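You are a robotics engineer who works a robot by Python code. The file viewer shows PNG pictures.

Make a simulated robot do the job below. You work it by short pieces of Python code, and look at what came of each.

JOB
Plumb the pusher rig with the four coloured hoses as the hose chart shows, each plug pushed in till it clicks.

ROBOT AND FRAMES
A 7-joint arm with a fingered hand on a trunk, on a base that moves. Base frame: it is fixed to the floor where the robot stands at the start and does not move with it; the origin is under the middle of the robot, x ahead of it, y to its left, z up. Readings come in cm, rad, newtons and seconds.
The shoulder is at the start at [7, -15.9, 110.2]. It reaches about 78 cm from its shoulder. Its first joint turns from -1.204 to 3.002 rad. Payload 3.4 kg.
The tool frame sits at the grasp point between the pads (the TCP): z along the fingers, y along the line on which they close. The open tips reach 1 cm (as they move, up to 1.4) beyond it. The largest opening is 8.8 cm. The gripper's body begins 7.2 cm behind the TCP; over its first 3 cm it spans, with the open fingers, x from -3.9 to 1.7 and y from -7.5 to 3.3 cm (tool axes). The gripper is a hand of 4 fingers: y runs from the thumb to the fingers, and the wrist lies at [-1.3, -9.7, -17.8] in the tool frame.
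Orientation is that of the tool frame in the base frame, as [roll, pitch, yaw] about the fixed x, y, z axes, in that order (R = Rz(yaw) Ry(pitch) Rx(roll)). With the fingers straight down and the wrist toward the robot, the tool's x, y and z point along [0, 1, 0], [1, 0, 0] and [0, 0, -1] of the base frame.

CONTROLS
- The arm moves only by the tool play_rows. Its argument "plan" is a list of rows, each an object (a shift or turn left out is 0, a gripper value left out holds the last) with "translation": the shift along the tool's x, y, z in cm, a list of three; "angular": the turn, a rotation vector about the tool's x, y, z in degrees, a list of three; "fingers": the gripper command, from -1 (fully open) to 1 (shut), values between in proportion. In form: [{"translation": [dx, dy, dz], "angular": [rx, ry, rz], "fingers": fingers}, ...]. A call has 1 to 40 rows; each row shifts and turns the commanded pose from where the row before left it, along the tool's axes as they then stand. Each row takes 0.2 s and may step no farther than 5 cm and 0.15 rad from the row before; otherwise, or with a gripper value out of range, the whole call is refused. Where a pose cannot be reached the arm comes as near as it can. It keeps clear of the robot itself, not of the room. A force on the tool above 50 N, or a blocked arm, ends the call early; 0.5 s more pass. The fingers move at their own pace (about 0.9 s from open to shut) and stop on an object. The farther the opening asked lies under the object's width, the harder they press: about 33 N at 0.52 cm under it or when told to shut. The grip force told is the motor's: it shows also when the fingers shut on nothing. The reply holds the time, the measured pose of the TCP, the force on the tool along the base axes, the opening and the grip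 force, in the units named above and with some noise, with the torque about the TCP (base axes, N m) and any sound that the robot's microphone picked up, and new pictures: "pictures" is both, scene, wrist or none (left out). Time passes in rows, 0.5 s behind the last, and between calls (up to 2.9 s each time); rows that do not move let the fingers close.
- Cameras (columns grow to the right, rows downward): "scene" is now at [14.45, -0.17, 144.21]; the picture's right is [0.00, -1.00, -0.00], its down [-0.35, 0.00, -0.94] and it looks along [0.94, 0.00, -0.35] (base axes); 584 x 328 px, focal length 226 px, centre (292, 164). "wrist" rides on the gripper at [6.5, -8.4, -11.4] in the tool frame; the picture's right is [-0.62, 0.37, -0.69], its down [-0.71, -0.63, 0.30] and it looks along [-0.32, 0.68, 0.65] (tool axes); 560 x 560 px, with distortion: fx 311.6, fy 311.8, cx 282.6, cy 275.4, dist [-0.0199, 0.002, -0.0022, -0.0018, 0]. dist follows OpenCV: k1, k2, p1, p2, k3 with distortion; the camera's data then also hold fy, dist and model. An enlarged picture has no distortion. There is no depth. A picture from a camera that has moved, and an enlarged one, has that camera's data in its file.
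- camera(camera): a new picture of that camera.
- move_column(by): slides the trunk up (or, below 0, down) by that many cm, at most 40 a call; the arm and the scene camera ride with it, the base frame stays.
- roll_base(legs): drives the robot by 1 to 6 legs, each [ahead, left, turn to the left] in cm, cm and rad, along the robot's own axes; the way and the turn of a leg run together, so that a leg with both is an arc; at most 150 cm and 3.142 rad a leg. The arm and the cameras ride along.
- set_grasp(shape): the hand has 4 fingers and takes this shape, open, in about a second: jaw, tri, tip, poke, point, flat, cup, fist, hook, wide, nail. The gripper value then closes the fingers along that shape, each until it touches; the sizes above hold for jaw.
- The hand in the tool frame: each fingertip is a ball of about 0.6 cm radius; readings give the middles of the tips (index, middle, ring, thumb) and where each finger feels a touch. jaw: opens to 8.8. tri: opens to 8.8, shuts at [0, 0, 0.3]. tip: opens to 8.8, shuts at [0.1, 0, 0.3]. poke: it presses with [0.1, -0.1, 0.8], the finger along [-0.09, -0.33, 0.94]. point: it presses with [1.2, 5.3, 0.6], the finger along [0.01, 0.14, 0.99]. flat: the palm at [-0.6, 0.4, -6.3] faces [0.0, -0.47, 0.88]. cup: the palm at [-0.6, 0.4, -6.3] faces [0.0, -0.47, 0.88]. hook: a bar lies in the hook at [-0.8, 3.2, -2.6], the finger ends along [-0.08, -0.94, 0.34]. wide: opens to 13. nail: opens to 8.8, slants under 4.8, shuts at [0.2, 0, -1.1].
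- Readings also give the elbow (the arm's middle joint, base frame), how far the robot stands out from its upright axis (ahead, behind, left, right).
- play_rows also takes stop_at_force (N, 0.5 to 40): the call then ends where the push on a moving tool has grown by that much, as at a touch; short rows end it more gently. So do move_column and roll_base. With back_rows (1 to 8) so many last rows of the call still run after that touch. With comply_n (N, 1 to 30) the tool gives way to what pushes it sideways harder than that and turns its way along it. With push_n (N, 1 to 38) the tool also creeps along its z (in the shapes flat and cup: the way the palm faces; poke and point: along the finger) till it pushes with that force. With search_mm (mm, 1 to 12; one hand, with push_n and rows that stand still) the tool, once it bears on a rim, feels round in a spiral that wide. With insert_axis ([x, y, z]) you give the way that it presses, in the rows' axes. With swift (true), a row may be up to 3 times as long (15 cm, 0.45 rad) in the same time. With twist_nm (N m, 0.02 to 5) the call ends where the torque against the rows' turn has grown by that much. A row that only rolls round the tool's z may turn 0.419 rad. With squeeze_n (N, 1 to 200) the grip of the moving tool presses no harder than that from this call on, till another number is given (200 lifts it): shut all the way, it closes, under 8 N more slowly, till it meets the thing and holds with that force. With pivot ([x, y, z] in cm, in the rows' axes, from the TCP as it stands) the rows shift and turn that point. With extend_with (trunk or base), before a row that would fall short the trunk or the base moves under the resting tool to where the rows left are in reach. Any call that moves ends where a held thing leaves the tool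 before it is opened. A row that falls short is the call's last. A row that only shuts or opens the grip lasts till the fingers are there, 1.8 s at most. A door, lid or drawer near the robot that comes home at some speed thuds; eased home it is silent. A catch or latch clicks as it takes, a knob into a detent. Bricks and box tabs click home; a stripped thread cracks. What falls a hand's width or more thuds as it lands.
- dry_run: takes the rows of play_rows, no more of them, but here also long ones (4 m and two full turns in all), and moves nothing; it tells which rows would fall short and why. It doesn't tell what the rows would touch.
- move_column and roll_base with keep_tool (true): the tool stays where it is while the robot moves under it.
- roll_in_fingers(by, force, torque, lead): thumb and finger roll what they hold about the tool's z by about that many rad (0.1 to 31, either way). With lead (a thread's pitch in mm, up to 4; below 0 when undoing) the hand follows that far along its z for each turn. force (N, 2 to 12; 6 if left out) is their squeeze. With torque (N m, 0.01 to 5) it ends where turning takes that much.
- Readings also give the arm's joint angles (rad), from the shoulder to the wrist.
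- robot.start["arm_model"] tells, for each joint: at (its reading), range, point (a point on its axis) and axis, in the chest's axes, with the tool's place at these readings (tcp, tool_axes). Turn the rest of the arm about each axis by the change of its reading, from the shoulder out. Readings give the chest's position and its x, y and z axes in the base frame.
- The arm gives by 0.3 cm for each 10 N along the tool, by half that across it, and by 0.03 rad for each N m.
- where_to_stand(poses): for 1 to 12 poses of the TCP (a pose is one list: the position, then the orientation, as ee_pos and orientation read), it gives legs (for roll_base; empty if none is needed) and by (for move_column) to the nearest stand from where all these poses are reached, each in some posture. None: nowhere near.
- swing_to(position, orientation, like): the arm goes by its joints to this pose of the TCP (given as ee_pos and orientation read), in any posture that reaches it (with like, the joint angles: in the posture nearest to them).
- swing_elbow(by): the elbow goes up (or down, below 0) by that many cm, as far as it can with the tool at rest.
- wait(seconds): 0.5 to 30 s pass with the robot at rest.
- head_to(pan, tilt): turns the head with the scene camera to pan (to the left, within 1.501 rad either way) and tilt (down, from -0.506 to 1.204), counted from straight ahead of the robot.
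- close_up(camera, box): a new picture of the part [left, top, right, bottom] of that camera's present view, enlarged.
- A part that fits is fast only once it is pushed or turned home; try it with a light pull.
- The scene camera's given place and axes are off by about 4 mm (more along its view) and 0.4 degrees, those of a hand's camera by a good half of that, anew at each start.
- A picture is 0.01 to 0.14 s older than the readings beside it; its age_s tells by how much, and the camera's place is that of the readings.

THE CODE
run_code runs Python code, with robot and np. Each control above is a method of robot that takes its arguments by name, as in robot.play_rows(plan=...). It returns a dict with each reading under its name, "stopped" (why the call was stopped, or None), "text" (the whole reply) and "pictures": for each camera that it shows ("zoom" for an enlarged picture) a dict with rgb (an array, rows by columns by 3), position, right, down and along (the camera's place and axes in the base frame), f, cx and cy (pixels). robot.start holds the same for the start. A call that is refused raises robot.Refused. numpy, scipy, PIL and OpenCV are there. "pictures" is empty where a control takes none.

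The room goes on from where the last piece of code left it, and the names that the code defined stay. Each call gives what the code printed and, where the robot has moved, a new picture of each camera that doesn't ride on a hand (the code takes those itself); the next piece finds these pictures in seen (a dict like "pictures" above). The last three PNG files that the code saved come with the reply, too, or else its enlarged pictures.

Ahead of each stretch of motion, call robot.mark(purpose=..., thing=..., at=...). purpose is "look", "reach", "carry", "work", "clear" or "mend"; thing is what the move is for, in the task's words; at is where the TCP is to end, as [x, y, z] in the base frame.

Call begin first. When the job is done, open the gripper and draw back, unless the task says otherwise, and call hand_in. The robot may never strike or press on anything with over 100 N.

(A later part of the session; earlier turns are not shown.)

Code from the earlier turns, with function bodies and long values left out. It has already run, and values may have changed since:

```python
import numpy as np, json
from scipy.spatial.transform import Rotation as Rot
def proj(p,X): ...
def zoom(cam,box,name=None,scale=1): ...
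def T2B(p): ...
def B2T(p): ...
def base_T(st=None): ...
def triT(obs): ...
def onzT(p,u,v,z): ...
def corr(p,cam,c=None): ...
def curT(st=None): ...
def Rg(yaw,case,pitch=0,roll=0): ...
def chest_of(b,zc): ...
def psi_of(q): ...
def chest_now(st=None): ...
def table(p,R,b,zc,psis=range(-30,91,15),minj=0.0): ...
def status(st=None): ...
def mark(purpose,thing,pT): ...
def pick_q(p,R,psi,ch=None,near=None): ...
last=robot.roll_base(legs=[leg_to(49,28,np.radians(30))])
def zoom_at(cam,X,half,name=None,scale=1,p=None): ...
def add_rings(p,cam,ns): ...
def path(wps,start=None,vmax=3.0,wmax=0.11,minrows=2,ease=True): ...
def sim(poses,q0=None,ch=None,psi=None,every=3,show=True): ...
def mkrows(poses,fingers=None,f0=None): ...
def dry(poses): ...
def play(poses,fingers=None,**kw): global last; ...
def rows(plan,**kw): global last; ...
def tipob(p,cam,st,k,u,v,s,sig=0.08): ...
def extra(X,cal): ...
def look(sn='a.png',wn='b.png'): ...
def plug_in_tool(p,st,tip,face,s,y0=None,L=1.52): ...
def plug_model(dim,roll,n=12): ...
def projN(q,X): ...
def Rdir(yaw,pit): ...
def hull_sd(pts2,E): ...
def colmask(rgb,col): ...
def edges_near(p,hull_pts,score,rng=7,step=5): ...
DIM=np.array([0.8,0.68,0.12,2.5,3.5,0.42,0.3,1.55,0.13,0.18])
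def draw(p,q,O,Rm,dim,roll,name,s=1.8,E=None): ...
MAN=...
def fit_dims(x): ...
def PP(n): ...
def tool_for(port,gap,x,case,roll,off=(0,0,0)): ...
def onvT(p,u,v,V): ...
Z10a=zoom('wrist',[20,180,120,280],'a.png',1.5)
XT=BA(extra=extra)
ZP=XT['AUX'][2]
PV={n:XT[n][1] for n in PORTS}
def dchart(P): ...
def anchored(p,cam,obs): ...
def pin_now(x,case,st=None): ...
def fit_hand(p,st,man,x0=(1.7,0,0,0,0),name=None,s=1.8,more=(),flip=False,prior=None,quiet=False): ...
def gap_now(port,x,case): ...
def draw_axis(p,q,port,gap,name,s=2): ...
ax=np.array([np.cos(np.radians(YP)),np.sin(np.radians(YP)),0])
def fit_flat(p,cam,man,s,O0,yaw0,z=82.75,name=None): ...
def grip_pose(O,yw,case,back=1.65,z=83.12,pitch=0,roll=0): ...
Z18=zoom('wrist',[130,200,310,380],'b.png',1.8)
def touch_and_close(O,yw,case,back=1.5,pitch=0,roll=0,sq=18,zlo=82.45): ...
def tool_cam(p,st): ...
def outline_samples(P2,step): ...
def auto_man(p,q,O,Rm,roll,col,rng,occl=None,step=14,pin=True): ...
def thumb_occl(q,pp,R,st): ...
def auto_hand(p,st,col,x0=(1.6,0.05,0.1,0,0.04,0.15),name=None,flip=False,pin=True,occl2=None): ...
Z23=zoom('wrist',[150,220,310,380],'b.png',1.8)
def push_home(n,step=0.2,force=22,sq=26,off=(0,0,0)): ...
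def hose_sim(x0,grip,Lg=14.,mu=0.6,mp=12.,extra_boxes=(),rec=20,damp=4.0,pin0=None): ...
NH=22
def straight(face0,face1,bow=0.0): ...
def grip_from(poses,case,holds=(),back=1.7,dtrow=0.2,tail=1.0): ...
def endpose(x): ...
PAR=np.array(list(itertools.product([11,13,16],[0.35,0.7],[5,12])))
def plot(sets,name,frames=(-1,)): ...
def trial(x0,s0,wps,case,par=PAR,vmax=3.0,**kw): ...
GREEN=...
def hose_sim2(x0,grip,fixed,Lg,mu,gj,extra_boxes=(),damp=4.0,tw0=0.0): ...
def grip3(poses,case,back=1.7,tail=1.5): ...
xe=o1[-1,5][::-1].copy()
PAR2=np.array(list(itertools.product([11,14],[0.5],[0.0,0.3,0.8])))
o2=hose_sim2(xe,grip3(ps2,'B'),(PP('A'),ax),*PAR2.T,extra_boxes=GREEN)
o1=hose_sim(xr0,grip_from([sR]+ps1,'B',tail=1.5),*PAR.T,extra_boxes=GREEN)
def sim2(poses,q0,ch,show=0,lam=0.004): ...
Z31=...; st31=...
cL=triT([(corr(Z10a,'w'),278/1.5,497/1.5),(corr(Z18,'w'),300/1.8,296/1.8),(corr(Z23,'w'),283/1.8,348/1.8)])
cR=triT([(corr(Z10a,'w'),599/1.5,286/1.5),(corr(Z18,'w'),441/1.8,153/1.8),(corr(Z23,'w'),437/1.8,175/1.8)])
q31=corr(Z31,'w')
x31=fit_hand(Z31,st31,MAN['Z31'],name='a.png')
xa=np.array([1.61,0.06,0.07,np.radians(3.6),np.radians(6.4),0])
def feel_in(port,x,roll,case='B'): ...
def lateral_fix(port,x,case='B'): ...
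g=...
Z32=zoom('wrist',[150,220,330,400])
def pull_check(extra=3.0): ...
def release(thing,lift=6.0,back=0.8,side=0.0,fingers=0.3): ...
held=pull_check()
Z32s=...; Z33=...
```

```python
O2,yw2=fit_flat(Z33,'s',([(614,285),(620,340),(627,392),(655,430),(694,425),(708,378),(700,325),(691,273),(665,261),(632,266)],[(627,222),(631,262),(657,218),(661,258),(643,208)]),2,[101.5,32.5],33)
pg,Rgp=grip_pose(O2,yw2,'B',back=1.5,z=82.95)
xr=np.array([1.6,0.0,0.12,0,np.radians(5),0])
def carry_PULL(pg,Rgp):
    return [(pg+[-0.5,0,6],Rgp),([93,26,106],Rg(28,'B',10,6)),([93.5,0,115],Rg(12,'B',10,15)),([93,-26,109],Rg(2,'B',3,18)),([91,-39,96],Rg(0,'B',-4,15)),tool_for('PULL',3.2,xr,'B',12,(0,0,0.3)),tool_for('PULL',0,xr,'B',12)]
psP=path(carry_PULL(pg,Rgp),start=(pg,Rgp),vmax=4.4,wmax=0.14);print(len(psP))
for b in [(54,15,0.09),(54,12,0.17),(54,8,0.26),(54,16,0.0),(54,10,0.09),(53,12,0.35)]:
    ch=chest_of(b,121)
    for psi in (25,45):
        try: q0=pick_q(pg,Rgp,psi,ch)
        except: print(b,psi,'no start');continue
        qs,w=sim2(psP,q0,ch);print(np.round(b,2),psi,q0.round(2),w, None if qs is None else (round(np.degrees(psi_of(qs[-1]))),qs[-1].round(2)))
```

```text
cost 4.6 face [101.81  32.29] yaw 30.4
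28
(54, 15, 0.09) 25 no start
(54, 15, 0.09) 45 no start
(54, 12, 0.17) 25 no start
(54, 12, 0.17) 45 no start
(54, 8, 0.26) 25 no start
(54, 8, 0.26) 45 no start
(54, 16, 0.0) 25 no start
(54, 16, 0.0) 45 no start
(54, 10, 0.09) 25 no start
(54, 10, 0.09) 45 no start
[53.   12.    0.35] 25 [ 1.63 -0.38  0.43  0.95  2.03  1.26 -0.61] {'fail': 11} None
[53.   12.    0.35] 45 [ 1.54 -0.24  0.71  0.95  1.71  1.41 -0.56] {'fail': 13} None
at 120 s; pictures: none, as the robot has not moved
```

```python
def ride(pose,b0,b1,n):
    """poses of a riding tool while the base goes from b0 to b1 on an arc"""
    R2=lambda a:Rot.from_euler('z',a).as_matrix();rel=R2(-b0[2])@(pose[0]-[b0[0],b0[1],0]);Rr=R2(-b0[2])@pose[1];w=b1[2]-b0[2]
    M=lambda w:np.array([[np.sin(w)/w,-(1-np.cos(w))/w],[(1-np.cos(w))/w,np.sin(w)/w]]) if abs(w)>1e-6 else np.eye(2)
    leg=np.linalg.solve(M(w),R2(-b0[2])[:2,:2]@(np.array(b1[:2])-b0[:2]));out=[]
    for k in range(1,n+1):
        s=0.5-0.5*np.cos(np.pi*k/n);xy=np.array(b0[:2])+R2(b0[2])[:2,:2]@M(w*s)@leg*s;h=b0[2]+w*s
        out.append((R2(h)@rel+[xy[0],xy[1],0],R2(h)@Rr))
    return out
b0=base_T();b1=np.array([52,2,np.radians(5)])
L1=path([(pg+[-0.5,0,6],Rgp),([97,28,103],Rg(29,'B',6,5)),([95.5,22,116],Rg(27,'B',10,12))],start=(pg,Rgp),vmax=3.6)
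L2=ride(L1[-1],b0,b1,14);print([p.round(1).tolist() for p,R in L2[::3]],L2[-1][0])
wP=[([92,-35,106],Rg(0,'B',0,14)),([90.6,-39.8,95],Rg(0,'B',-4,12)),tool_for('PULL',3.2,xr,'B',10,(0,0,0.3))]
L3=path(wP+[tool_for('PULL',0,xr,'B',10)],start=L2[-1],vmax=3.4)
qs,w=sim2(L1,pick_q(pg,Rgp,15),chest_now(),4);print(w)
qs,w=sim2(L3,qs[-1],chest_of(b1,121),2);print(w)
xe=o1[-1,1][::-1].copy();xe[:2]+=np.array([O2[0],O2[1],82.8])-xe[0]
o2=hose_sim2(xe,grip3([(pg,Rgp)]+L1+[L1[-1]]*2+L2+[L2[-1]]*2+L3,'B'),(PP('A'),ax),*PAR2.T,extra_boxes=GREEN);print(len(o2))
plot([o2[len(L1)+2],o2[len(L1)+10]],'a.png');plot([o2[len(L1)+18],o2[-1]],'b.png')
```

```text
[[95.6, 21.4, 116.0], [96.4, 13.5, 116.0], [96.2, -0.8, 116.0], [94.2, -14.8, 116.0], [92.2, -22.6, 116.0]] [ 92.03514882 -23.12441419 116.        ]
   3 [99.  30.9 94.2] [ 2.3   0.24  0.22  1.96  1.78  0.97 -0.41] psi 19 jm (0.56, 4) chart (18.8, 'upper') rig (5.9, 'hand9')
   7 [ 96.5  26.7 106.6] [ 2.85  0.44  0.14  2.23  1.88  1.07 -0.59] psi 26 jm (0.12, 1) chart (19.4, 'upper') rig (8.9, 'hand9')
{'fail': 8}
Traceback (most recent call last):
  File "code79", line 17, in <module>
    qs,w=sim2(L3,qs[-1],chest_of(b1,121),2);print(w)
                 ~~^^^^
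TypeError: 'NoneType' object is not subscriptable
at 120 s; pictures: none, as the robot has not moved
```

```python
import inspect
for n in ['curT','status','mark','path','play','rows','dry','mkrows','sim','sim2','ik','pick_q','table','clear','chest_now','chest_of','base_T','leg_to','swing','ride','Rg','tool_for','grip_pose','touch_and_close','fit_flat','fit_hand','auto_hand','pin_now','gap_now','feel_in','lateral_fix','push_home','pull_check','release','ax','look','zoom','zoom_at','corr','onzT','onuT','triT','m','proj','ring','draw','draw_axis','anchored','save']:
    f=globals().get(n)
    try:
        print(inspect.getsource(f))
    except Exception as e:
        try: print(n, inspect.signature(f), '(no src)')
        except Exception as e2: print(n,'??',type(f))
status()
```

```text
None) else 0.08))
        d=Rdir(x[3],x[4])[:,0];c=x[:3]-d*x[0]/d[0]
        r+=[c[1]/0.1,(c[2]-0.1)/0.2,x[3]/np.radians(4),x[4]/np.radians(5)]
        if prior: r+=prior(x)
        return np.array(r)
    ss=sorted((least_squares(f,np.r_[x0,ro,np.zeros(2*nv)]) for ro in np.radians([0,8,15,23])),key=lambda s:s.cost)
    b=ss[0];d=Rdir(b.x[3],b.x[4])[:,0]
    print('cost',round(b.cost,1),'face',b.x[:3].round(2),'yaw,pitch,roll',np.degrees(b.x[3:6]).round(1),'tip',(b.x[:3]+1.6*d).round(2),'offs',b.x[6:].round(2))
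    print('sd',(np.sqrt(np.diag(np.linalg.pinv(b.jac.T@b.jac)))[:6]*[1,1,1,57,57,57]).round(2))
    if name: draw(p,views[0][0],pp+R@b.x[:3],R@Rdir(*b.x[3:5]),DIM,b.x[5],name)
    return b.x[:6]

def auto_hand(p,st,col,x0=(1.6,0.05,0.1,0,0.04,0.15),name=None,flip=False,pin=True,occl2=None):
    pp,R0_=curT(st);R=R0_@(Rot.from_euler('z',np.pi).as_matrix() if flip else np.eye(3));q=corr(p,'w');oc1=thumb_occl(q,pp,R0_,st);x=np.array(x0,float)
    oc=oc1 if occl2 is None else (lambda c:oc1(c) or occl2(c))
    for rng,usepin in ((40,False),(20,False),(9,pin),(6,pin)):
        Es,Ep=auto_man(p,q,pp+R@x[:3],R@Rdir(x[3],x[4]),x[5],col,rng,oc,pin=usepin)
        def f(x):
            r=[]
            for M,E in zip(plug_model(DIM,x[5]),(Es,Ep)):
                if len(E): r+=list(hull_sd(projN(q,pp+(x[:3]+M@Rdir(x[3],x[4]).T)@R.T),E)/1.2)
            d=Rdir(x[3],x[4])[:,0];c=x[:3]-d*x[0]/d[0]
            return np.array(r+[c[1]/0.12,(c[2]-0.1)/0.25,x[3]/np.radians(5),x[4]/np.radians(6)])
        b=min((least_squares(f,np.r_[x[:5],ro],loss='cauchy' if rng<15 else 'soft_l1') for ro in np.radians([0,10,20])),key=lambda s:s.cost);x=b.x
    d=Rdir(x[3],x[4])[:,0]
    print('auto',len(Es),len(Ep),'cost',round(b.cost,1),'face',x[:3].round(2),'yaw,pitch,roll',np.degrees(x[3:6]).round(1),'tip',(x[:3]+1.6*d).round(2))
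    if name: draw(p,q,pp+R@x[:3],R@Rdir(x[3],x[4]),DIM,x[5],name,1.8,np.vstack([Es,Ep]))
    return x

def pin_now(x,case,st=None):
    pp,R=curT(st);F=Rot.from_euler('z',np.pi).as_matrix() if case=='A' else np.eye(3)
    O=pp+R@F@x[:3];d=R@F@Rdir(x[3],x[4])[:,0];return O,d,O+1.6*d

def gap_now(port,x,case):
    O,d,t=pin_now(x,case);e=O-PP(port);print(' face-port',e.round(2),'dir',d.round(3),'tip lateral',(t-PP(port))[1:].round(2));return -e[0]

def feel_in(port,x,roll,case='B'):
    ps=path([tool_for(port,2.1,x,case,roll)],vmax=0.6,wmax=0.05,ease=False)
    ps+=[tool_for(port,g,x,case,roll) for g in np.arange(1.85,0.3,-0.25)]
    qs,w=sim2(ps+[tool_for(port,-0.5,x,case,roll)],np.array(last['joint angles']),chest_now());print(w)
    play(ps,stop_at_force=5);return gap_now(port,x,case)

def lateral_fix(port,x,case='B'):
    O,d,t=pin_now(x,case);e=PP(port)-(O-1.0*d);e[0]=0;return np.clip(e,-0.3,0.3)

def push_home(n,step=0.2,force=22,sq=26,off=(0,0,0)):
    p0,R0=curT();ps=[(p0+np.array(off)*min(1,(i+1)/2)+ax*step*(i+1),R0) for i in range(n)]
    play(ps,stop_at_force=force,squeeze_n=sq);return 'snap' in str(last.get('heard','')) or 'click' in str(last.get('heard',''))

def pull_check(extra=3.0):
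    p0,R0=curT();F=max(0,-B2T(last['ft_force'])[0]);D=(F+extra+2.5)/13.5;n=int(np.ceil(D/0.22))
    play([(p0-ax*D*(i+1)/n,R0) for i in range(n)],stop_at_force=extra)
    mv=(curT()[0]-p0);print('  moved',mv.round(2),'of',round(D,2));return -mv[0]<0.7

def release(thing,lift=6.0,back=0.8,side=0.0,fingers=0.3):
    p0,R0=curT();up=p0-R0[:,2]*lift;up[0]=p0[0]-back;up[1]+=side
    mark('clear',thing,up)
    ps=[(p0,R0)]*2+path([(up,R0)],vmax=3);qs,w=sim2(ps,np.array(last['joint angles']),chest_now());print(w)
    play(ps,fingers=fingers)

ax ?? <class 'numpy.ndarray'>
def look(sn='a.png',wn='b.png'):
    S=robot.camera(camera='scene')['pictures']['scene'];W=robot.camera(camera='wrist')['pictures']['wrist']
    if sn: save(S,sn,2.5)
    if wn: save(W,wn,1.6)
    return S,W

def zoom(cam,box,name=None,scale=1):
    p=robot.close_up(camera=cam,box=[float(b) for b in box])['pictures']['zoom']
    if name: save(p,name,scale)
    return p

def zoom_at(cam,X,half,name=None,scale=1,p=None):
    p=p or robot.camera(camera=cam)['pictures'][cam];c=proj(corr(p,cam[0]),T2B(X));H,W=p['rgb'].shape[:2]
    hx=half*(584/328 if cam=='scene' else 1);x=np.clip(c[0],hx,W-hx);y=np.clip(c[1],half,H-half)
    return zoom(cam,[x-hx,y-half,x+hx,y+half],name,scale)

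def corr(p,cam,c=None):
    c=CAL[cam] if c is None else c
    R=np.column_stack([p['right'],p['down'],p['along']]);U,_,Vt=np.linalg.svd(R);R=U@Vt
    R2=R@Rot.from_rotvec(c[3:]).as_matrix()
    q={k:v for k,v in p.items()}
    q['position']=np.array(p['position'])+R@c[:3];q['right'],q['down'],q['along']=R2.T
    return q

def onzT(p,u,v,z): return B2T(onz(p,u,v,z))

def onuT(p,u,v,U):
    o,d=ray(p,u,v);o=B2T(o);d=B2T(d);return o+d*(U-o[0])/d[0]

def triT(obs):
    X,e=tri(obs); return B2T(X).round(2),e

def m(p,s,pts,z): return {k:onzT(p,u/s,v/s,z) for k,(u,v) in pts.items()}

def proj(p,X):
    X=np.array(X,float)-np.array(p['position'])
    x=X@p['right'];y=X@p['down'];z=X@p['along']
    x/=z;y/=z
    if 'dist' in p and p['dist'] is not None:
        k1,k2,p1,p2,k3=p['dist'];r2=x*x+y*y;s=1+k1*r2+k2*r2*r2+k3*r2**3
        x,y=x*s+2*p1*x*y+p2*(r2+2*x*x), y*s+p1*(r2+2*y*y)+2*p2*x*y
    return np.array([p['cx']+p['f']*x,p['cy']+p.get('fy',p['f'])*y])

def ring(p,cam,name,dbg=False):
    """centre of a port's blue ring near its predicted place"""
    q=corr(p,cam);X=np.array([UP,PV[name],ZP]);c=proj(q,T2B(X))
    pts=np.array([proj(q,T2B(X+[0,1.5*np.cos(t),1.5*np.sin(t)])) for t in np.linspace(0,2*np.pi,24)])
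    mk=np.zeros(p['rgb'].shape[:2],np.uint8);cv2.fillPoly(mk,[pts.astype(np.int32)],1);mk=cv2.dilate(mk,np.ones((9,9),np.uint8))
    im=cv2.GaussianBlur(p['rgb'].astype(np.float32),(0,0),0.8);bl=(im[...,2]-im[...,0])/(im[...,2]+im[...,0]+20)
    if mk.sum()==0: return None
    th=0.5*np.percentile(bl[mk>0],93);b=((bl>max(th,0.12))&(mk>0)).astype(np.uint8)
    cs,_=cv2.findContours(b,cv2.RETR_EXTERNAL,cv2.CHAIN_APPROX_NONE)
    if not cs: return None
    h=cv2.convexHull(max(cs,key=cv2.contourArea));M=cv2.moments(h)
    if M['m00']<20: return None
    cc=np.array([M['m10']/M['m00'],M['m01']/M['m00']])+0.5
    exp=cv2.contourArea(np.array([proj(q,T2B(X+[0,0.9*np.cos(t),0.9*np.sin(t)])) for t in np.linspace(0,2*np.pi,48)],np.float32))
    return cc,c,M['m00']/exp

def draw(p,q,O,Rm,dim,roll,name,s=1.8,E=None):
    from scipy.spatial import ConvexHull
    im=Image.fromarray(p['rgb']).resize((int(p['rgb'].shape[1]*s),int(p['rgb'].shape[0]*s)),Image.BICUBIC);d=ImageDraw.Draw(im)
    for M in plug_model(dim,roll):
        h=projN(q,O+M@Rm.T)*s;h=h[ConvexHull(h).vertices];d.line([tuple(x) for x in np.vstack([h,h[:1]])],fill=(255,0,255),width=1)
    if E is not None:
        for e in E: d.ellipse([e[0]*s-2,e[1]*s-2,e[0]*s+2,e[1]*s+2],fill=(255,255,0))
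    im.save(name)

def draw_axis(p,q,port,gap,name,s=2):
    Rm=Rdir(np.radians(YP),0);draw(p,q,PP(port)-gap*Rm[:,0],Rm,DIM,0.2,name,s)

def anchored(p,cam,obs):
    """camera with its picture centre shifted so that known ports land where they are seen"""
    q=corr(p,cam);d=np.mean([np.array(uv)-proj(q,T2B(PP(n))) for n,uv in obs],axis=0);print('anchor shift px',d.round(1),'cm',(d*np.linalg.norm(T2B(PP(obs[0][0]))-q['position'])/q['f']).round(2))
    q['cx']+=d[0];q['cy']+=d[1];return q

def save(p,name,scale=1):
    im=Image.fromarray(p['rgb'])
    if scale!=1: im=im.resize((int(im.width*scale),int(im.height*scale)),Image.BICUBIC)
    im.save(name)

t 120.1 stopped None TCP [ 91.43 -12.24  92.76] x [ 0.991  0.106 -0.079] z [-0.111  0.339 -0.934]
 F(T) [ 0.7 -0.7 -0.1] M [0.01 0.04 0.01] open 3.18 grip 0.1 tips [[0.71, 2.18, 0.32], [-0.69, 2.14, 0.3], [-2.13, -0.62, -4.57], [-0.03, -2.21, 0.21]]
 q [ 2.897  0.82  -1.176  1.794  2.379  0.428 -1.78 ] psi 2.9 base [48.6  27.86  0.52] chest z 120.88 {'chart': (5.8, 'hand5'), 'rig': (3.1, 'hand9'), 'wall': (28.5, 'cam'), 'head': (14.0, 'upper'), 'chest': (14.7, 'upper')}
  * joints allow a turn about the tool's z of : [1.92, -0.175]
at 120 s; pictures: none, as the robot has not moved
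```

```python
print(PAR,PAR2,GREEN)
S,W=look()
```

```text
[[11.    0.35  5.  ]
 [11.    0.35 12.  ]
 [11.    0.7   5.  ]
 [11.    0.7  12.  ]
 [13.    0.35  5.  ]
 [13.    0.35 12.  ]
 [13.    0.7   5.  ]
 [13.    0.7  12.  ]
 [16.    0.35  5.  ]
 [16.    0.35 12.  ]
 [16.    0.7   5.  ]
 [16.    0.7  12.  ]] [[11.   0.5  0. ]
 [11.   0.5  0.3]
 [11.   0.5  0.8]
 [14.   0.5  0. ]
 [14.   0.5  0.3]
 [14.   0.5  0.8]] [([90.7, np.float64(17.60563615273053), 86.2], [94.2, np.float64(19.005636152730528), 87.7]), ([85, np.float64(18.205636152730527), 85.9], [90.7, np.float64(18.40563615273053), 86.5]), ([80, np.float64(18.205636152730527), 84.4], [85, np.float64(18.40563615273053), 85.2]), ([74, np.float64(18.205636152730527), 82], [80, np.float64(18.40563615273053), 83.4]), ([90.7, np.float64(3.6242412543063427), 86.2], [94.2, np.float64(5.024241254306343), 87.7]), ([85, np.float64(4.224241254306343), 85.9], [90.7, np.float64(4.4242412543063425), 86.5]), ([80, np.float64(4.224241254306343), 84.4], [85, np.float64(4.4242412543063425), 85.2]), ([74, np.float64(4.224241254306343), 82], [80, np.float64(4.4242412543063425), 83.4])]
at 120 s; pictures: a.png, b.png
```

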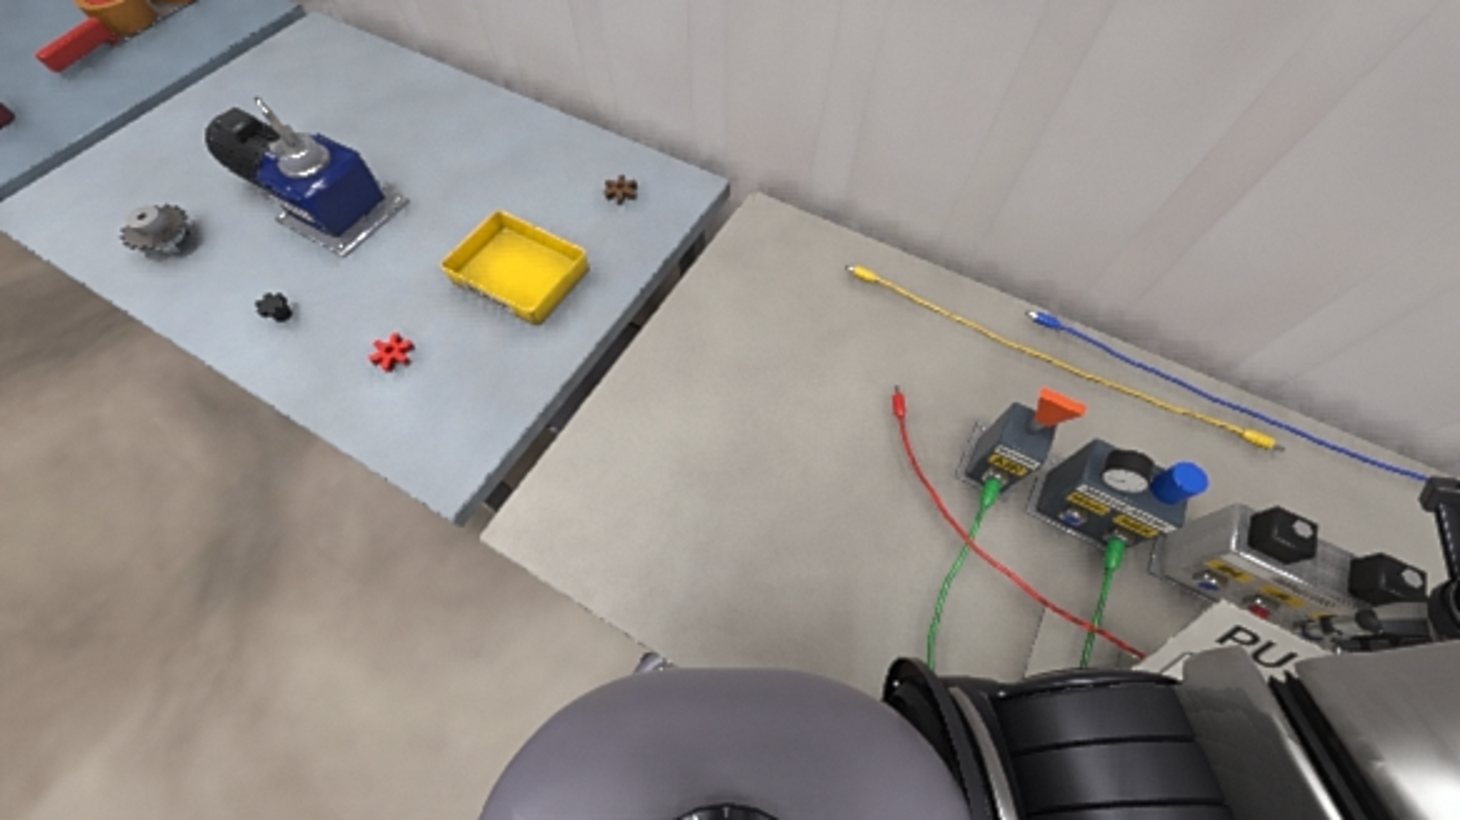

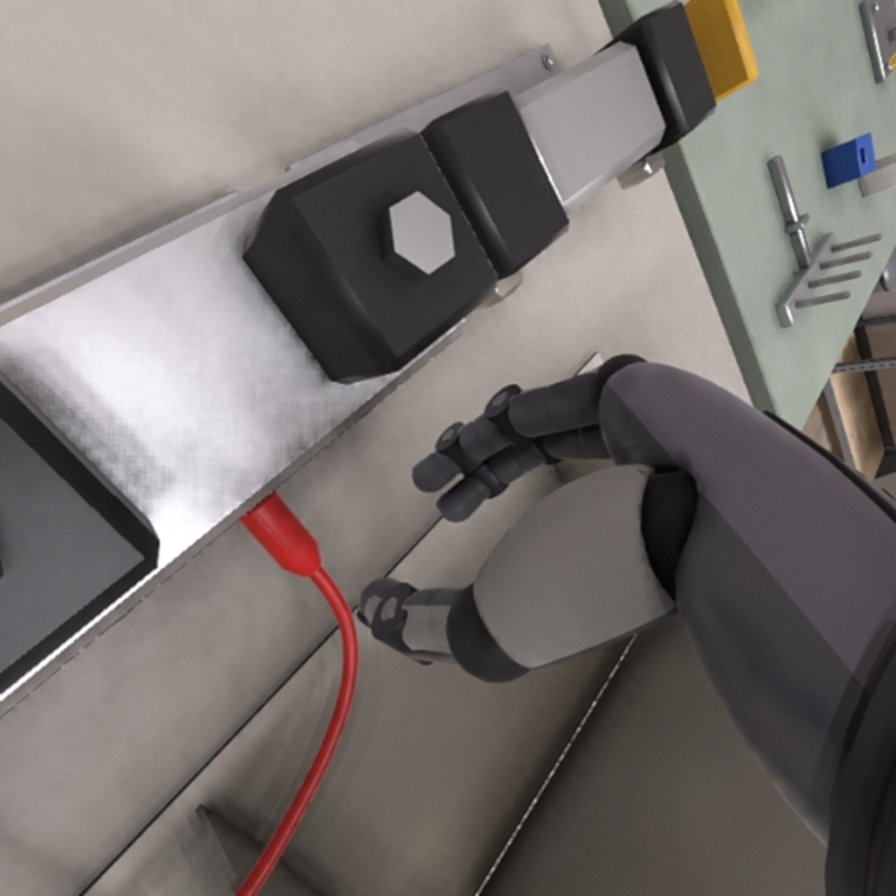

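```python
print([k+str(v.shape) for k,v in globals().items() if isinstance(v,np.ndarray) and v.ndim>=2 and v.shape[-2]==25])
ch=chest_now();q0=np.array(last['joint angles']);b0=base_T()
wps=[((90.8,-2,94),Rg(5,'B',-2,17)),((91,12,94.5),Rg(10,'B',0,10)),((94.5,25,92),Rg(22,'B',0,3)),(pg+[0,0,1.9],Rgp)]
ps=path(wps,vmax=3.6);qs,w=sim2(ps,q0,ch,show=3);print(len(ps),w)
q1=qs[-1]
for L,RL in [((97,30,106),Rg(20,'B',8,10)),((97,32,108),Rg(15,'B',8,10)),((96.5,29,105),Rg(25,'B',5,5)),((98,32,106),Rg(25,'B',5,5))]:
    ps2=path([(pg+[-0.3,0,4],Rgp),(L,RL)],start=(pg,Rgp));qs2,w=sim2(ps2,q1,ch);print(L,w)
    if qs2 is None: continue
    for b1 in [(52,2,np.radians(5))]:
        rd=ride(ps2[-1],b0,np.array(b1),12);print('  ride',[tuple(r[0][:2].round(0)) for r in rd[1::2]])
        ch1=chest_of(b1,121)
        x=np.array([1.6,0.05,0.1,0.03,0.07,0])
        ps3=path([((92,-35,103),Rg(0,'B',0,10)),((90.2,-39.6,94),Rg(0,'B',-3,10)),tool_for('PULL',3.4,x,'B',10,(0,0,0.3)),tool_for('PULL',-0.4,x,'B',10)],start=rd[-1])
        qs3,w=sim2(ps3,qs2[-1],ch1);print('  ',w, None if qs3 is None else qs3[-1].round(2))
```

```text
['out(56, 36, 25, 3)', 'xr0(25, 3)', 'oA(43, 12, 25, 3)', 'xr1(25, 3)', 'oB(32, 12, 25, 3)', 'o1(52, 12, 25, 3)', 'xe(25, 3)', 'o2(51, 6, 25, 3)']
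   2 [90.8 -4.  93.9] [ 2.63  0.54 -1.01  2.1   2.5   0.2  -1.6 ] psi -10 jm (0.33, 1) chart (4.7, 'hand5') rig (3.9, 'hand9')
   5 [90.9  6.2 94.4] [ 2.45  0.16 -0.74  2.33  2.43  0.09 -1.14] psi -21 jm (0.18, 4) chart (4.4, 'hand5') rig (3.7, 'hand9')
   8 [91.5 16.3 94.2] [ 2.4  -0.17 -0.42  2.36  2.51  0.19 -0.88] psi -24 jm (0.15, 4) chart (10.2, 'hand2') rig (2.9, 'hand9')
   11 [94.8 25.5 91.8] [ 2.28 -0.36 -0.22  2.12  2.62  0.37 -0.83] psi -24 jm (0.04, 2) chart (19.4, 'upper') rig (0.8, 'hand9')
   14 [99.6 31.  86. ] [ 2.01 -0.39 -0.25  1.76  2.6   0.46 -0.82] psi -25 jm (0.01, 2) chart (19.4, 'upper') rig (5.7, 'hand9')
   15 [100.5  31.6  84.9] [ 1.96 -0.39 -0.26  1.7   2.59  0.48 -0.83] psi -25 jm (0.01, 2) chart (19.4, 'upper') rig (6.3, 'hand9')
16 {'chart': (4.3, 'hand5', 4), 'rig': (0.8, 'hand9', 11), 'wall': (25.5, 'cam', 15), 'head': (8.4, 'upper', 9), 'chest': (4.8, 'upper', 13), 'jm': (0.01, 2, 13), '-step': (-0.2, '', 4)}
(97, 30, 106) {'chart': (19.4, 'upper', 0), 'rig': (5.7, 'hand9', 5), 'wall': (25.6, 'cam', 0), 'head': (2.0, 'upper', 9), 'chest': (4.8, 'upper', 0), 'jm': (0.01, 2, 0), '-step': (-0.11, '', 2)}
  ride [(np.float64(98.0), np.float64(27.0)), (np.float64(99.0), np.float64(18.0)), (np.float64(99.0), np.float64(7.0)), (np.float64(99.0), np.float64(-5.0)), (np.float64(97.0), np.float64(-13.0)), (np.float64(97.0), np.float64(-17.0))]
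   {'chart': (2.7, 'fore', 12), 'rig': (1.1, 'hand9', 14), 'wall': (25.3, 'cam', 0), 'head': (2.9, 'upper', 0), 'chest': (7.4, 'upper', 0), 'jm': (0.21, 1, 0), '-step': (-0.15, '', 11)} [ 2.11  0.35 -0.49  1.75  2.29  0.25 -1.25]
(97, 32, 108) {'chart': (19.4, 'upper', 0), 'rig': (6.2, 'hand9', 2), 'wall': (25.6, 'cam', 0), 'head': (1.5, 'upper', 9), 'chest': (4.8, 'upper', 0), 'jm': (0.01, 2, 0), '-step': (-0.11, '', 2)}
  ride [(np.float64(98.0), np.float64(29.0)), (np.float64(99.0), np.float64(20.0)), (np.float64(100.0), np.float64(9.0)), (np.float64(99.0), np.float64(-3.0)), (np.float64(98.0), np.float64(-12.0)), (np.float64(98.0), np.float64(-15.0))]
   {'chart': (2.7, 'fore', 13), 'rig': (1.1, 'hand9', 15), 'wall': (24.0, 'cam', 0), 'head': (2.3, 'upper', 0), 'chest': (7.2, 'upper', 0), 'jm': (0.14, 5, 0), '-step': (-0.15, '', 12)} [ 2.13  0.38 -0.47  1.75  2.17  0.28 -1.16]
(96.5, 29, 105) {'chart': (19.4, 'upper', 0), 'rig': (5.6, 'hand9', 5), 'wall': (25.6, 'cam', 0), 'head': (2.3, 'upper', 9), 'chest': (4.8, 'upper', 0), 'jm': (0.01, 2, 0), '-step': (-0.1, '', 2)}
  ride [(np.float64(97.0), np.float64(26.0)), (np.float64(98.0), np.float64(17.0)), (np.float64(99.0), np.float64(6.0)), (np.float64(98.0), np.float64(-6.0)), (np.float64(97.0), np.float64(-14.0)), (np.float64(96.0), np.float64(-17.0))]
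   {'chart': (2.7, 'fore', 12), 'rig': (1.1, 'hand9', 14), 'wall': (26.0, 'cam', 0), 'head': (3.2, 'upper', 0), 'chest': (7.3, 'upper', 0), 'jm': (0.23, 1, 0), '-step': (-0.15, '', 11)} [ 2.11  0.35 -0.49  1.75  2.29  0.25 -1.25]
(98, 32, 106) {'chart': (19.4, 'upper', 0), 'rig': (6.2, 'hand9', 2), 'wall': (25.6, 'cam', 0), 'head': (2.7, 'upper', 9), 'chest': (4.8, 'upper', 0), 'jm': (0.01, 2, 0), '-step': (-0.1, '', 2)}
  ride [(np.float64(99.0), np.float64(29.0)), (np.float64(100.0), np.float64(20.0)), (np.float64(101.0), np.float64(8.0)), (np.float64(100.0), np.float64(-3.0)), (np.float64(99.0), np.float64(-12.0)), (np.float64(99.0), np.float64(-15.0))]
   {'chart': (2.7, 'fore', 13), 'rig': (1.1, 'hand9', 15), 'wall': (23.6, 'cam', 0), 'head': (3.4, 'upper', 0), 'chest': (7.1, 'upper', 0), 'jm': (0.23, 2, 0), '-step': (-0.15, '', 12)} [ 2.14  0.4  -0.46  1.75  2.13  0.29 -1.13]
at 120 s; pictures: none, as the robot has not moved
```

```python
table(pg,Rgp,b0,120.9,psis=range(-30,46,5))
wps=[((90.8,-2,94),Rg(5,'B',-2,17)),((90.8,12,94.5),Rg(9,'B',0,10)),((92.5,26,93),Rg(18,'B',0,4)),((98,30.8,88.5),Rg(28,'B',0,0)),(pg+[0,0,1.9],Rgp)]
ps=path(wps,vmax=3.6);qs,w=sim2(ps,q0,ch,show=2,lam=0.02);print(len(ps),w)
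d=dry(ps+[(pg,Rgp)]);print(d['text'])
```

```text
-25 [ 1.88 -0.38 -0.28  1.62 -0.54 -0.48  2.32] 0.02 rig 6.3/hand9 chest 4.8/upper
   -25 [ 1.88 -0.38 -0.28  1.62  2.6   0.48 -0.82] 0.02 rig 6.3/hand9 chest 4.8/upper
   -20 [ 1.9  -0.32 -0.22  1.62 -0.69 -0.52  2.42] 0.08 rig 6.3/hand9 chest 5.4/upper
   -20 [ 1.9  -0.32 -0.22  1.62  2.45  0.52 -0.72] 0.08 rig 6.3/hand9 chest 5.4/upper
   -15 [ 1.91 -0.26 -0.15  1.62 -0.83 -0.56  2.51] 0.14 rig 6.3/hand9 chest 5.9/upper
   -15 [ 1.91 -0.26 -0.15  1.62  2.31  0.56 -0.63] 0.14 rig 6.3/hand9 chest 5.9/upper
   -10 [ 1.92 -0.19 -0.09  1.62 -0.95 -0.61  2.58] 0.21 rig 6.3/hand9 chest 6.5/upper
   -10 [ 1.92 -0.19 -0.09  1.62  2.19  0.61 -0.56] 0.21 rig 6.3/hand9 chest 6.5/upper
   -5 [ 1.92 -0.13 -0.03  1.62 -1.05 -0.66  2.64] 0.27 rig 6.3/hand9 chest 7.0/upper
   -5 [ 1.92 -0.13 -0.03  1.62  2.09  0.66 -0.5 ] 0.27 rig 6.3/hand9 chest 7.0/upper
   0 [ 1.92 -0.07  0.02  1.62 -1.15 -0.72  2.68] 0.32 rig 6.3/hand9 chest 7.5/upper
   0 [ 1.92 -0.07  0.02  1.62  1.99  0.72 -0.46] 0.34 rig 6.3/hand9 chest 7.5/upper
   5 [ 1.92 -0.    0.08  1.62 -1.24 -0.78  2.72] 0.29 rig 6.3/hand9 chest 8.1/upper
   5 [ 1.92 -0.    0.08  1.62  1.91  0.78 -0.43] 0.4 rig 6.3/hand9 chest 8.1/upper
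   10 [ 1.91  0.06  0.14  1.62 -1.31 -0.84  2.74] 0.26 rig 6.3/hand9 chest 8.6/upper
   10 [ 1.91  0.06  0.14  1.62  1.83  0.84 -0.4 ] 0.46 rig 6.3/hand9 chest 8.6/upper
   15 [ 1.9   0.13  0.2   1.62 -1.39 -0.9   2.76] 0.24 rig 6.3/hand9 chest 9.0/upper
   15 [ 1.9   0.13  0.2   1.62  1.75  0.9  -0.38] 0.53 rig 6.3/hand9 chest 9.0/upper
   20 [ 1.89  0.19  0.26  1.62 -1.46 -0.96  2.77] 0.23 rig 6.3/hand9 chest 9.5/upper
   20 [ 1.89  0.19  0.26  1.62  1.69  0.96 -0.37] 0.59 rig 6.3/hand9 chest 9.5/upper
   25 [ 1.87  0.25  0.33  1.62 -1.52 -1.02  2.78] 0.23 rig 6.3/hand9
   25 [ 1.87  0.25  0.33  1.62  1.62  1.02 -0.37] 0.65 rig 6.3/hand9
   30 [ 1.84  0.31  0.39  1.62 -1.58 -1.08  2.78] 0.22 rig 6.3/hand9
   30 [ 1.84  0.31  0.39  1.62  1.56  1.08 -0.36] 0.71 rig 6.3/hand9
   35 [ 1.81  0.37  0.46  1.62 -1.64 -1.14  2.77] 0.23 rig 6.3/hand9
   35 [ 1.81  0.37  0.46  1.62  1.5   1.14 -0.37] 0.77 rig 6.3/hand9
   40 [ 1.78  0.43  0.53  1.62 -1.7  -1.2   2.77] 0.23 rig 6.3/hand9
   40 [ 1.78  0.43  0.53  1.62  1.44  1.2  -0.37] 0.8 rig 6.3/hand9
   45 [ 1.74  0.48  0.61  1.62 -1.76 -1.27  2.76] 0.24 rig 6.3/hand9
   45 [ 1.74  0.48  0.61  1.62  1.38  1.27 -0.38] 0.74 rig 6.3/hand9
   1 [91.  -7.2 93.5] [ 2.75  0.66 -1.07  2.    2.38  0.29 -1.61] psi -4 jm (0.22, 1) chart (5.1, 'hand5') rig (3.8, 'hand9')
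   3 [90.8 -0.2 94.1] [ 2.56  0.41 -0.91  2.21  2.4   0.14 -1.36] psi -14 jm (0.3, 4) chart (4.4, 'hand5') rig (3.9, 'hand9')
   5 [90.8  6.9 94.4] [ 2.44  0.13 -0.71  2.35  2.38  0.1  -1.05] psi -21 jm (0.17, 4) chart (4.6, 'hand5') rig (3.8, 'hand9')
   7 [90.8 14.  94.5] [ 2.42 -0.09 -0.48  2.39  2.43  0.17 -0.84] psi -23 jm (0.13, 4) chart (8.3, 'hand2') rig (3.7, 'hand9')
   9 [91.5 21.5 93.8] [ 2.42 -0.23 -0.23  2.3   2.5   0.34 -0.72] psi -20 jm (0.17, 2) chart (13.8, 'hand2') rig (3.3, 'hand9')
   11 [93.3 27.3 92.4] [ 2.35 -0.27 -0.08  2.13  2.42  0.5  -0.6 ] psi -15 jm (0.13, 2) chart (19.4, 'upper') rig (3.0, 'hand9')
   13 [98.2 30.9 88.2] [ 2.13 -0.24 -0.08  1.85  2.27  0.59 -0.57] psi -12 jm (0.16, 2) chart (19.4, 'upper') rig (5.6, 'hand9')
   15 [100.5  31.6  84.9] [ 1.99 -0.18 -0.08  1.7   2.17  0.62 -0.55] psi -9 jm (0.22, 2) chart (19.3, 'upper') rig (6.3, 'hand9')
16 {'chart': (4.2, 'hand5', 4), 'rig': (2.7, 'hand9', 10), 'wall': (25.5, 'cam', 15), 'head': (7.9, 'upper', 9), 'chest': (5.9, 'upper', 12), 'jm': (0.13, 4, 6), '-step': (-0.22, '', 4)}
dry: every row is in reach
every row is in reach
fingertips at the last pose, as now bent (base frame): [[98.8, 39.9, 82.6], [97.6, 39.2, 82.6], [94.9, 40.5, 87.5], [95.7, 43.1, 82.7]]
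at 120 s; pictures: scene
```

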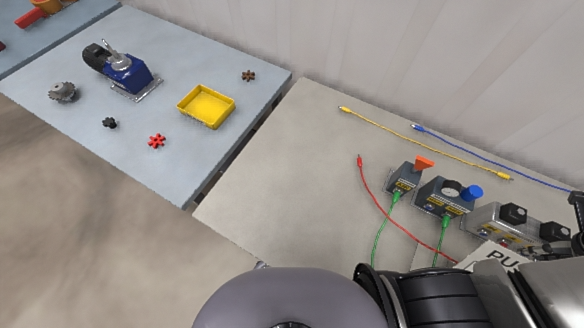

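```python
for r1,p1,r2,p2 in [(17,-2,10,0),(10,-2,2,0),(10,2,0,3),(5,0,-3,0),(12,-5,3,-6),(24,-2,22,0)]:
    wps=[((90.8,-2,94.5),Rg(5,'B',p1,r1)),((90.8,12,95),Rg(9,'B',p2,r2)),((92.5,26,93),Rg(18,'B',0,r2/3)),((98,30.8,88.5),Rg(28,'B',0,0)),(pg+[0,0,1.9],Rgp)]
    ps=path(wps,vmax=3.6);qs,w=sim2(ps,q0,ch,lam=0.02);print((r1,p1,r2,p2),len(ps),'min q6',round(min(q[5] for q in qs),2),qs[-1].round(2),w)
print(xe.round(1))
```

```text
(17, -2, 10, 0) 16 min q6 0.11 [ 1.99 -0.21 -0.1   1.7   2.22  0.59 -0.58] {'chart': (4.4, 'hand5', 4), 'rig': (2.8, 'hand9', 10), 'wall': (25.5, 'cam', 15), 'head': (7.8, 'upper', 9), 'chest': (5.6, 'upper', 12), 'jm': (0.1, 2, 11), '-step': (-0.19, '', 4)}
(10, -2, 2, 0) 16 min q6 0.06 [ 1.99 -0.18 -0.08  1.7   2.17  0.62 -0.55] {'chart': (4.1, 'hand5', 4), 'rig': (3.0, 'hand9', 10), 'wall': (25.5, 'cam', 15), 'head': (7.7, 'upper', 9), 'chest': (5.7, 'upper', 10), 'jm': (0.1, 2, 9), '-step': (-0.48, '', 3)}
(10, 2, 0, 3) 16 min q6 -0.07 [ 1.99 -0.08  0.01  1.7   2.01  0.7  -0.47] {'chart': (3.2, 'hand5', 4), 'rig': (3.1, 'hand9', 10), 'wall': (25.5, 'cam', 15), 'head': (8.1, 'upper', 8), 'chest': (6.8, 'upper', 7), 'jm': (0.09, 4, 6), '-step': (-0.6, '', 5)}
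(5, 0, -3, 0) 16 min q6 0.1 [ 1.99  0.03  0.11  1.7   1.87  0.81 -0.41] {'chart': (3.6, 'hand5', 3), 'rig': (3.1, 'hand9', 10), 'wall': (25.5, 'cam', 15), 'head': (10.1, 'upper', 8), 'chest': (8.4, 'upper', 12), 'jm': (0.13, 4, 5), '-step': (-0.79, '', 2)}
(12, -5, 3, -6) 16 min q6 0.19 [ 1.99 -0.21 -0.1   1.7   2.22  0.59 -0.58] {'chart': (5.1, 'hand5', 4), 'rig': (3.0, 'hand9', 10), 'wall': (25.5, 'cam', 15), 'head': (7.9, 'upper', 9), 'chest': (5.5, 'upper', 11), 'jm': (0.09, 2, 11), '-step': (-0.18, '', 2)}
(24, -2, 22, 0) 16 min q6 0.17 [ 1.98 -0.26 -0.14  1.7   2.3   0.56 -0.63] {'chart': (4.6, 'hand5', 5), 'rig': (2.5, 'hand9', 10), 'wall': (25.5, 'cam', 15), 'head': (7.9, 'upper', 10), 'chest': (5.4, 'upper', 13), 'jm': (0.08, 2, 13), '-step': (-0.15, '', 8)}
[[ 94.3  40.1  82.9]
 [ 93.4  36.8  82.8]
 [ 92.8  34.5  82.7]
 [ 92.2  32.2  82.5]
 [ 91.6  29.9  82.4]
 [ 90.9  27.7  82.3]
 [ 90.3  25.4  82.3]
 [ 89.7  23.1  82.3]
 [ 89.1  20.8  82.3]
 [ 88.5  18.6  82.3]
 [ 87.9  16.3  82.3]
 [ 87.3  14.   82.4]
 [ 86.7  11.7  82.5]
 [ 86.2   9.4  82.8]
 [ 85.7   7.1  83.2]
 [ 85.3   4.8  83.7]
 [ 85.1   2.6  84.2]
 [ 84.9   0.3  84.8]
 [ 84.8  -2.   85.4]
 [ 84.9  -4.3  85.9]
 [ 85.5  -6.5  86.4]
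 [ 86.7  -8.5  86.8]
 [ 88.6  -9.8  87.1]
 [ 90.9 -10.2  87.1]
 [ 94.3 -10.2  86.9]]
at 120 s; pictures: none, as the robot has not moved
```

```python
wps=[((90.8,-2,94.5),Rg(5,'B',-6,14)),((90.6,12,95),Rg(9,'B',-8,6)),((92.3,26,93),Rg(18,'B',-3,2)),((98,30.8,88.5),Rg(28,'B',0,0)),(pg+[0,0,1.9],Rgp)]
ps=path(wps,vmax=3.4);qs,w=sim2(ps,q0,ch,lam=0.02);print(len(ps),'min q6',round(min(q[5] for q in qs),2),w)
mark('reach','red hose, second plug',pg)
play(ps,fingers=0.27)
Z=zoom('wrist',[150,240,350,440],'a.png',1.8)
draw(Z,corr(Z,'w'),O2,Rdir(np.radians(yw2),0),DIM,0.1,'b.png',1.8)
```

```text
17 min q6 0.22 {'chart': (5.5, 'hand5', 3), 'rig': (2.8, 'hand9', 11), 'wall': (25.5, 'cam', 16), 'head': (8.3, 'upper', 10), 'chest': (5.9, 'upper', 13), 'jm': (0.14, 2, 13), '-step': (-0.14, '', 2)}
t 123.9 stopped None TCP [100.52  31.62  84.92] x [ 0.864  0.503 -0.003] z [-0.002 -0.003 -1.   ]
 F(T) [-0.8  0.9 -0.1] M [-0.01  0.01  0.02] open 3.26 grip 0.0 tips [[0.71, 2.18, 0.32], [-0.65, 2.22, 0.23], [-2.13, -0.62, -4.57], [0.01, -2.23, 0.14]]
 q [ 1.993 -0.166 -0.061  1.7    2.149  0.632 -0.536] psi -8.0 base [48.6  27.86  0.52] chest z 121.15 {'chart': (19.5, 'upper'), 'rig': (6.5, 'hand9'), 'wall': (25.4, 'cam'), 'head': (13.1, 'upper'), 'chest': (6.7, 'upper')}
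  * joints allow a turn about the tool's z of : [4.538, -0.349]
at 124 s; pictures: scene, a.png, b.png
```

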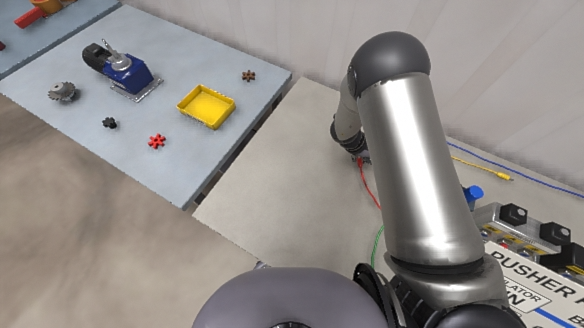

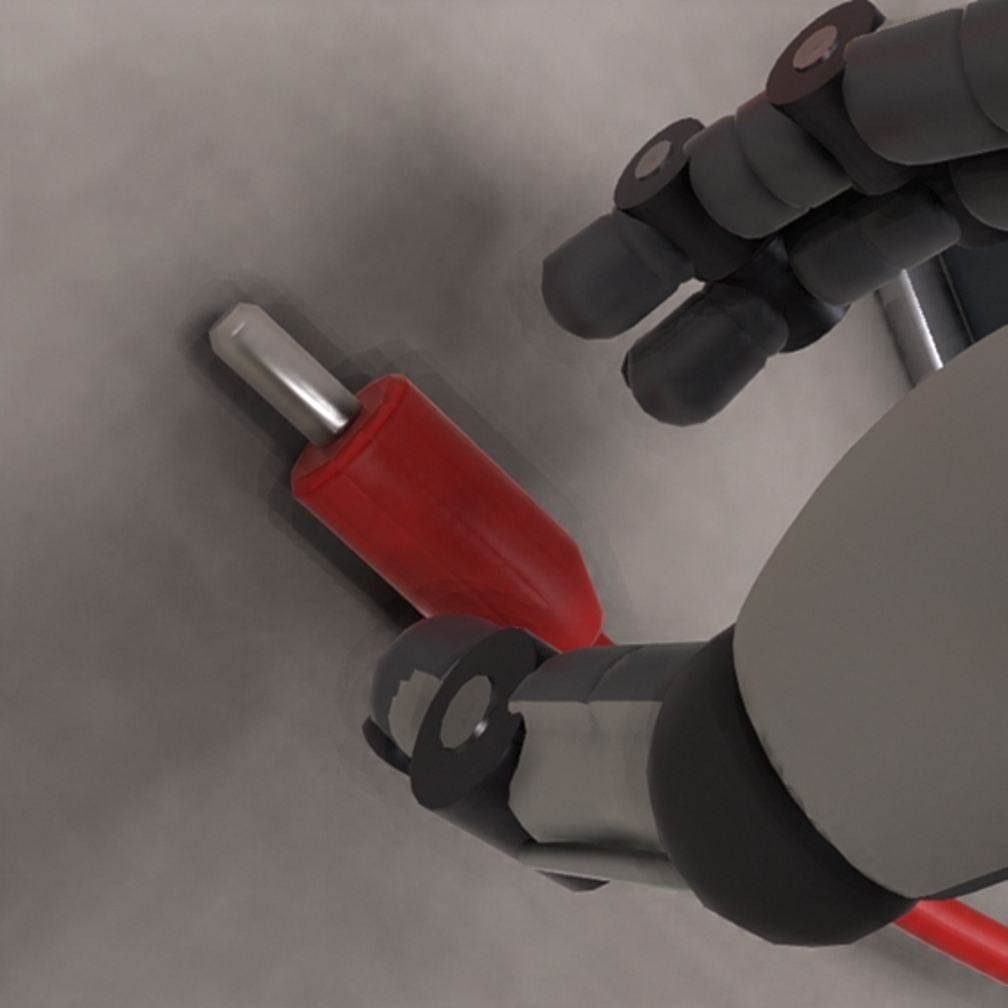

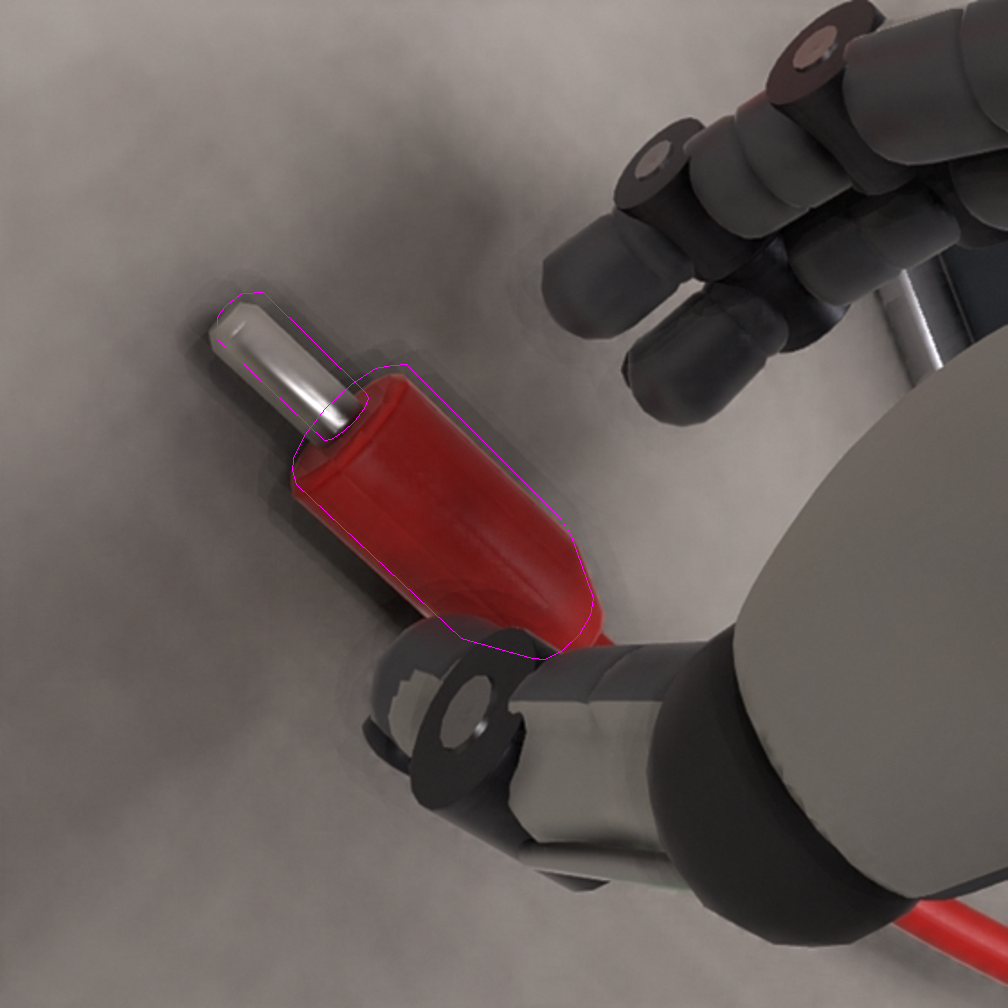

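```python
sl=[(292,482),(297,498),(350,548),(415,607),(404,376),(388,375),(450,420),(520,487),(572,537),(588,572),(602,610),(600,634)]
pn=[(209,333),(215,352),(260,393),(305,436),(242,303),(258,306),(300,344),(350,391),(222,315)]
O2,yw2=fit_flat(Z,'w',(sl,pn),1.8,O2,yw2,name='b.png')
pg,Rgp=grip_pose(O2,yw2,'B',back=1.5,z=82.95)
# present hose shape from pictures (held end first)
from scipy.interpolate import splprep,splev
d2=np.array([np.cos(np.radians(yw2)),np.sin(np.radians(yw2)),0])
ctrl=np.array([O2-3.4*d2,O2-8*d2+[0.2,-0.5,0.2],(89.5,23,85),(87,17,86.5),(85.6,10,86.6),(85.2,4,86.6),(85,-2,86.3),(86.3,-7.8,86.7),(90.8,-10.18,86.95)])
tck,_=splprep(ctrl.T,s=0);Pp=np.array(splev(np.linspace(0,1,400),tck)).T;sL=np.r_[0,np.cumsum(np.linalg.norm(np.diff(Pp,axis=0),axis=1))];print('len',sL[-1])
mid=np.array([np.interp(np.linspace(0,sL[-1],NH+1),sL,Pp[:,k]) for k in range(3)]).T
xh=np.vstack([O2,mid,PP('A')])
q1=np.array(last['joint angles']);ch=chest_now()
L,RL=np.array([95.5,28,105.]),Rg(24,'B',3,6)
ps2=path([(pg+[-0.3,0,4],Rgp),(L,RL)],start=(pg,Rgp));qs2,w=sim2(ps2,q1,ch,lam=0.02);print(w)
b1=np.array([52,2,np.radians(5)]);rd=ride(ps2[-1],b0,b1,15);print([tuple(r[0].round(0).tolist()) for r in rd[::2]])
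x=np.array([1.6,0.05,0.1,0.03,0.07,0]);ch1=chest_of(b1,121)
ps3=path([((93,-32,102),Rg(0,'B',-2,8)),((90.2,-39.3,94),Rg(0,'B',-3,10)),tool_for('PULL',3.4,x,'B',10,(0,0,0.3))],start=rd[-1])
qs3,w=sim2(ps3+[tool_for('PULL',g,x,'B',10) for g in (2,1,-0.4)],qs2[-1],ch1,lam=0.02,show=2);print(w)
allp=[(pg,Rgp)]*2+ps2+[ps2[-1]]*3+rd+[rd[-1]]*3+ps3
o2=hose_sim2(xh,grip3(allp,'B'),(PP('A'),ax),PAR2[:,0],PAR2[:,1],PAR2[:,2],extra_boxes=GREEN)
n1=2+len(ps2)+2;n2=n1+1+len(rd)+2
plot([o2[n1],o2[n2]],'a.png');plot([o2[n2+5],o2[-1]],'c.png')
```

```text
cost 46.3 face [101.69  32.35] yaw 31.6
len 49.59920823375111
{'chart': (19.4, 'upper', 0), 'rig': (5.3, 'hand9', 5), 'wall': (25.7, 'hand9', 0), 'head': (6.5, 'upper', 9), 'chest': (6.7, 'upper', 0), 'jm': (0.19, 1, 9), '-step': (-0.1, '', 4)}
[(96.0, 28.0, 105.0), (96.0, 24.0, 105.0), (97.0, 17.0, 105.0), (98.0, 8.0, 105.0), (97.0, -2.0, 105.0), (96.0, -10.0, 105.0), (95.0, -16.0, 105.0), (95.0, -18.0, 105.0)]
   1 [ 94.3 -22.2 104.7] [ 2.77  0.2  -0.05  2.14  2.14  0.86 -0.81] psi 9 jm (0.2, 1) chart (9.1, 'hand7') rig (10.2, 'hand8')
   3 [ 93.7 -27.7 103.5] [ 2.76  0.27 -0.22  2.11  2.09  0.79 -0.94] psi 9 jm (0.21, 1) chart (8.6, 'hand1') rig (12.1, 'hand8')
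   5 [ 92.9 -32.4 101.8] [ 2.73  0.34 -0.34  2.07  2.04  0.72 -1.05] psi 9 jm (0.24, 1) chart (7.5, 'hand1') rig (12.9, 'hand9')
   7 [ 91.4 -37.   98.3] [ 2.64  0.42 -0.47  2.02  1.96  0.58 -1.08] psi 6 jm (0.33, 1) chart (5.9, 'hand3') rig (9.9, 'hand9')
   9 [ 90.1 -39.4  93.5] [ 2.48  0.47 -0.52  1.97  1.87  0.44 -1.01] psi 1 jm (0.48, 1) chart (4.2, 'hand5') rig (6.5, 'hand9')
   11 [ 89.5 -39.7  88.7] [ 2.28  0.46 -0.5   1.92  1.73  0.31 -0.82] psi -7 jm (0.6, 4) chart (2.7, 'fore') rig (4.7, 'hand9')
   13 [ 90.9 -39.7  87.2] [ 2.22  0.5  -0.44  1.84  1.75  0.35 -0.84] psi -5 jm (0.67, 4) chart (3.5, 'fore') rig (3.3, 'hand9')
   15 [ 93.3 -39.6  87.2] [ 2.21  0.54 -0.36  1.75  1.83  0.43 -0.96] psi 0 jm (0.76, 1) chart (5.2, 'fore') rig (1.1, 'hand9')
{'chart': (2.4, 'fore', 12), 'rig': (1.1, 'hand9', 15), 'wall': (26.4, 'cam', 0), 'head': (7.3, 'upper', 0), 'chest': (9.8, 'upper', 0), 'jm': (0.2, 1, 1), '-step': (-0.11, '', 10)}
twist deg [-372. -328. -298. -325. -316. -305.]
at 124 s; pictures: b.png, a.png, c.png
```

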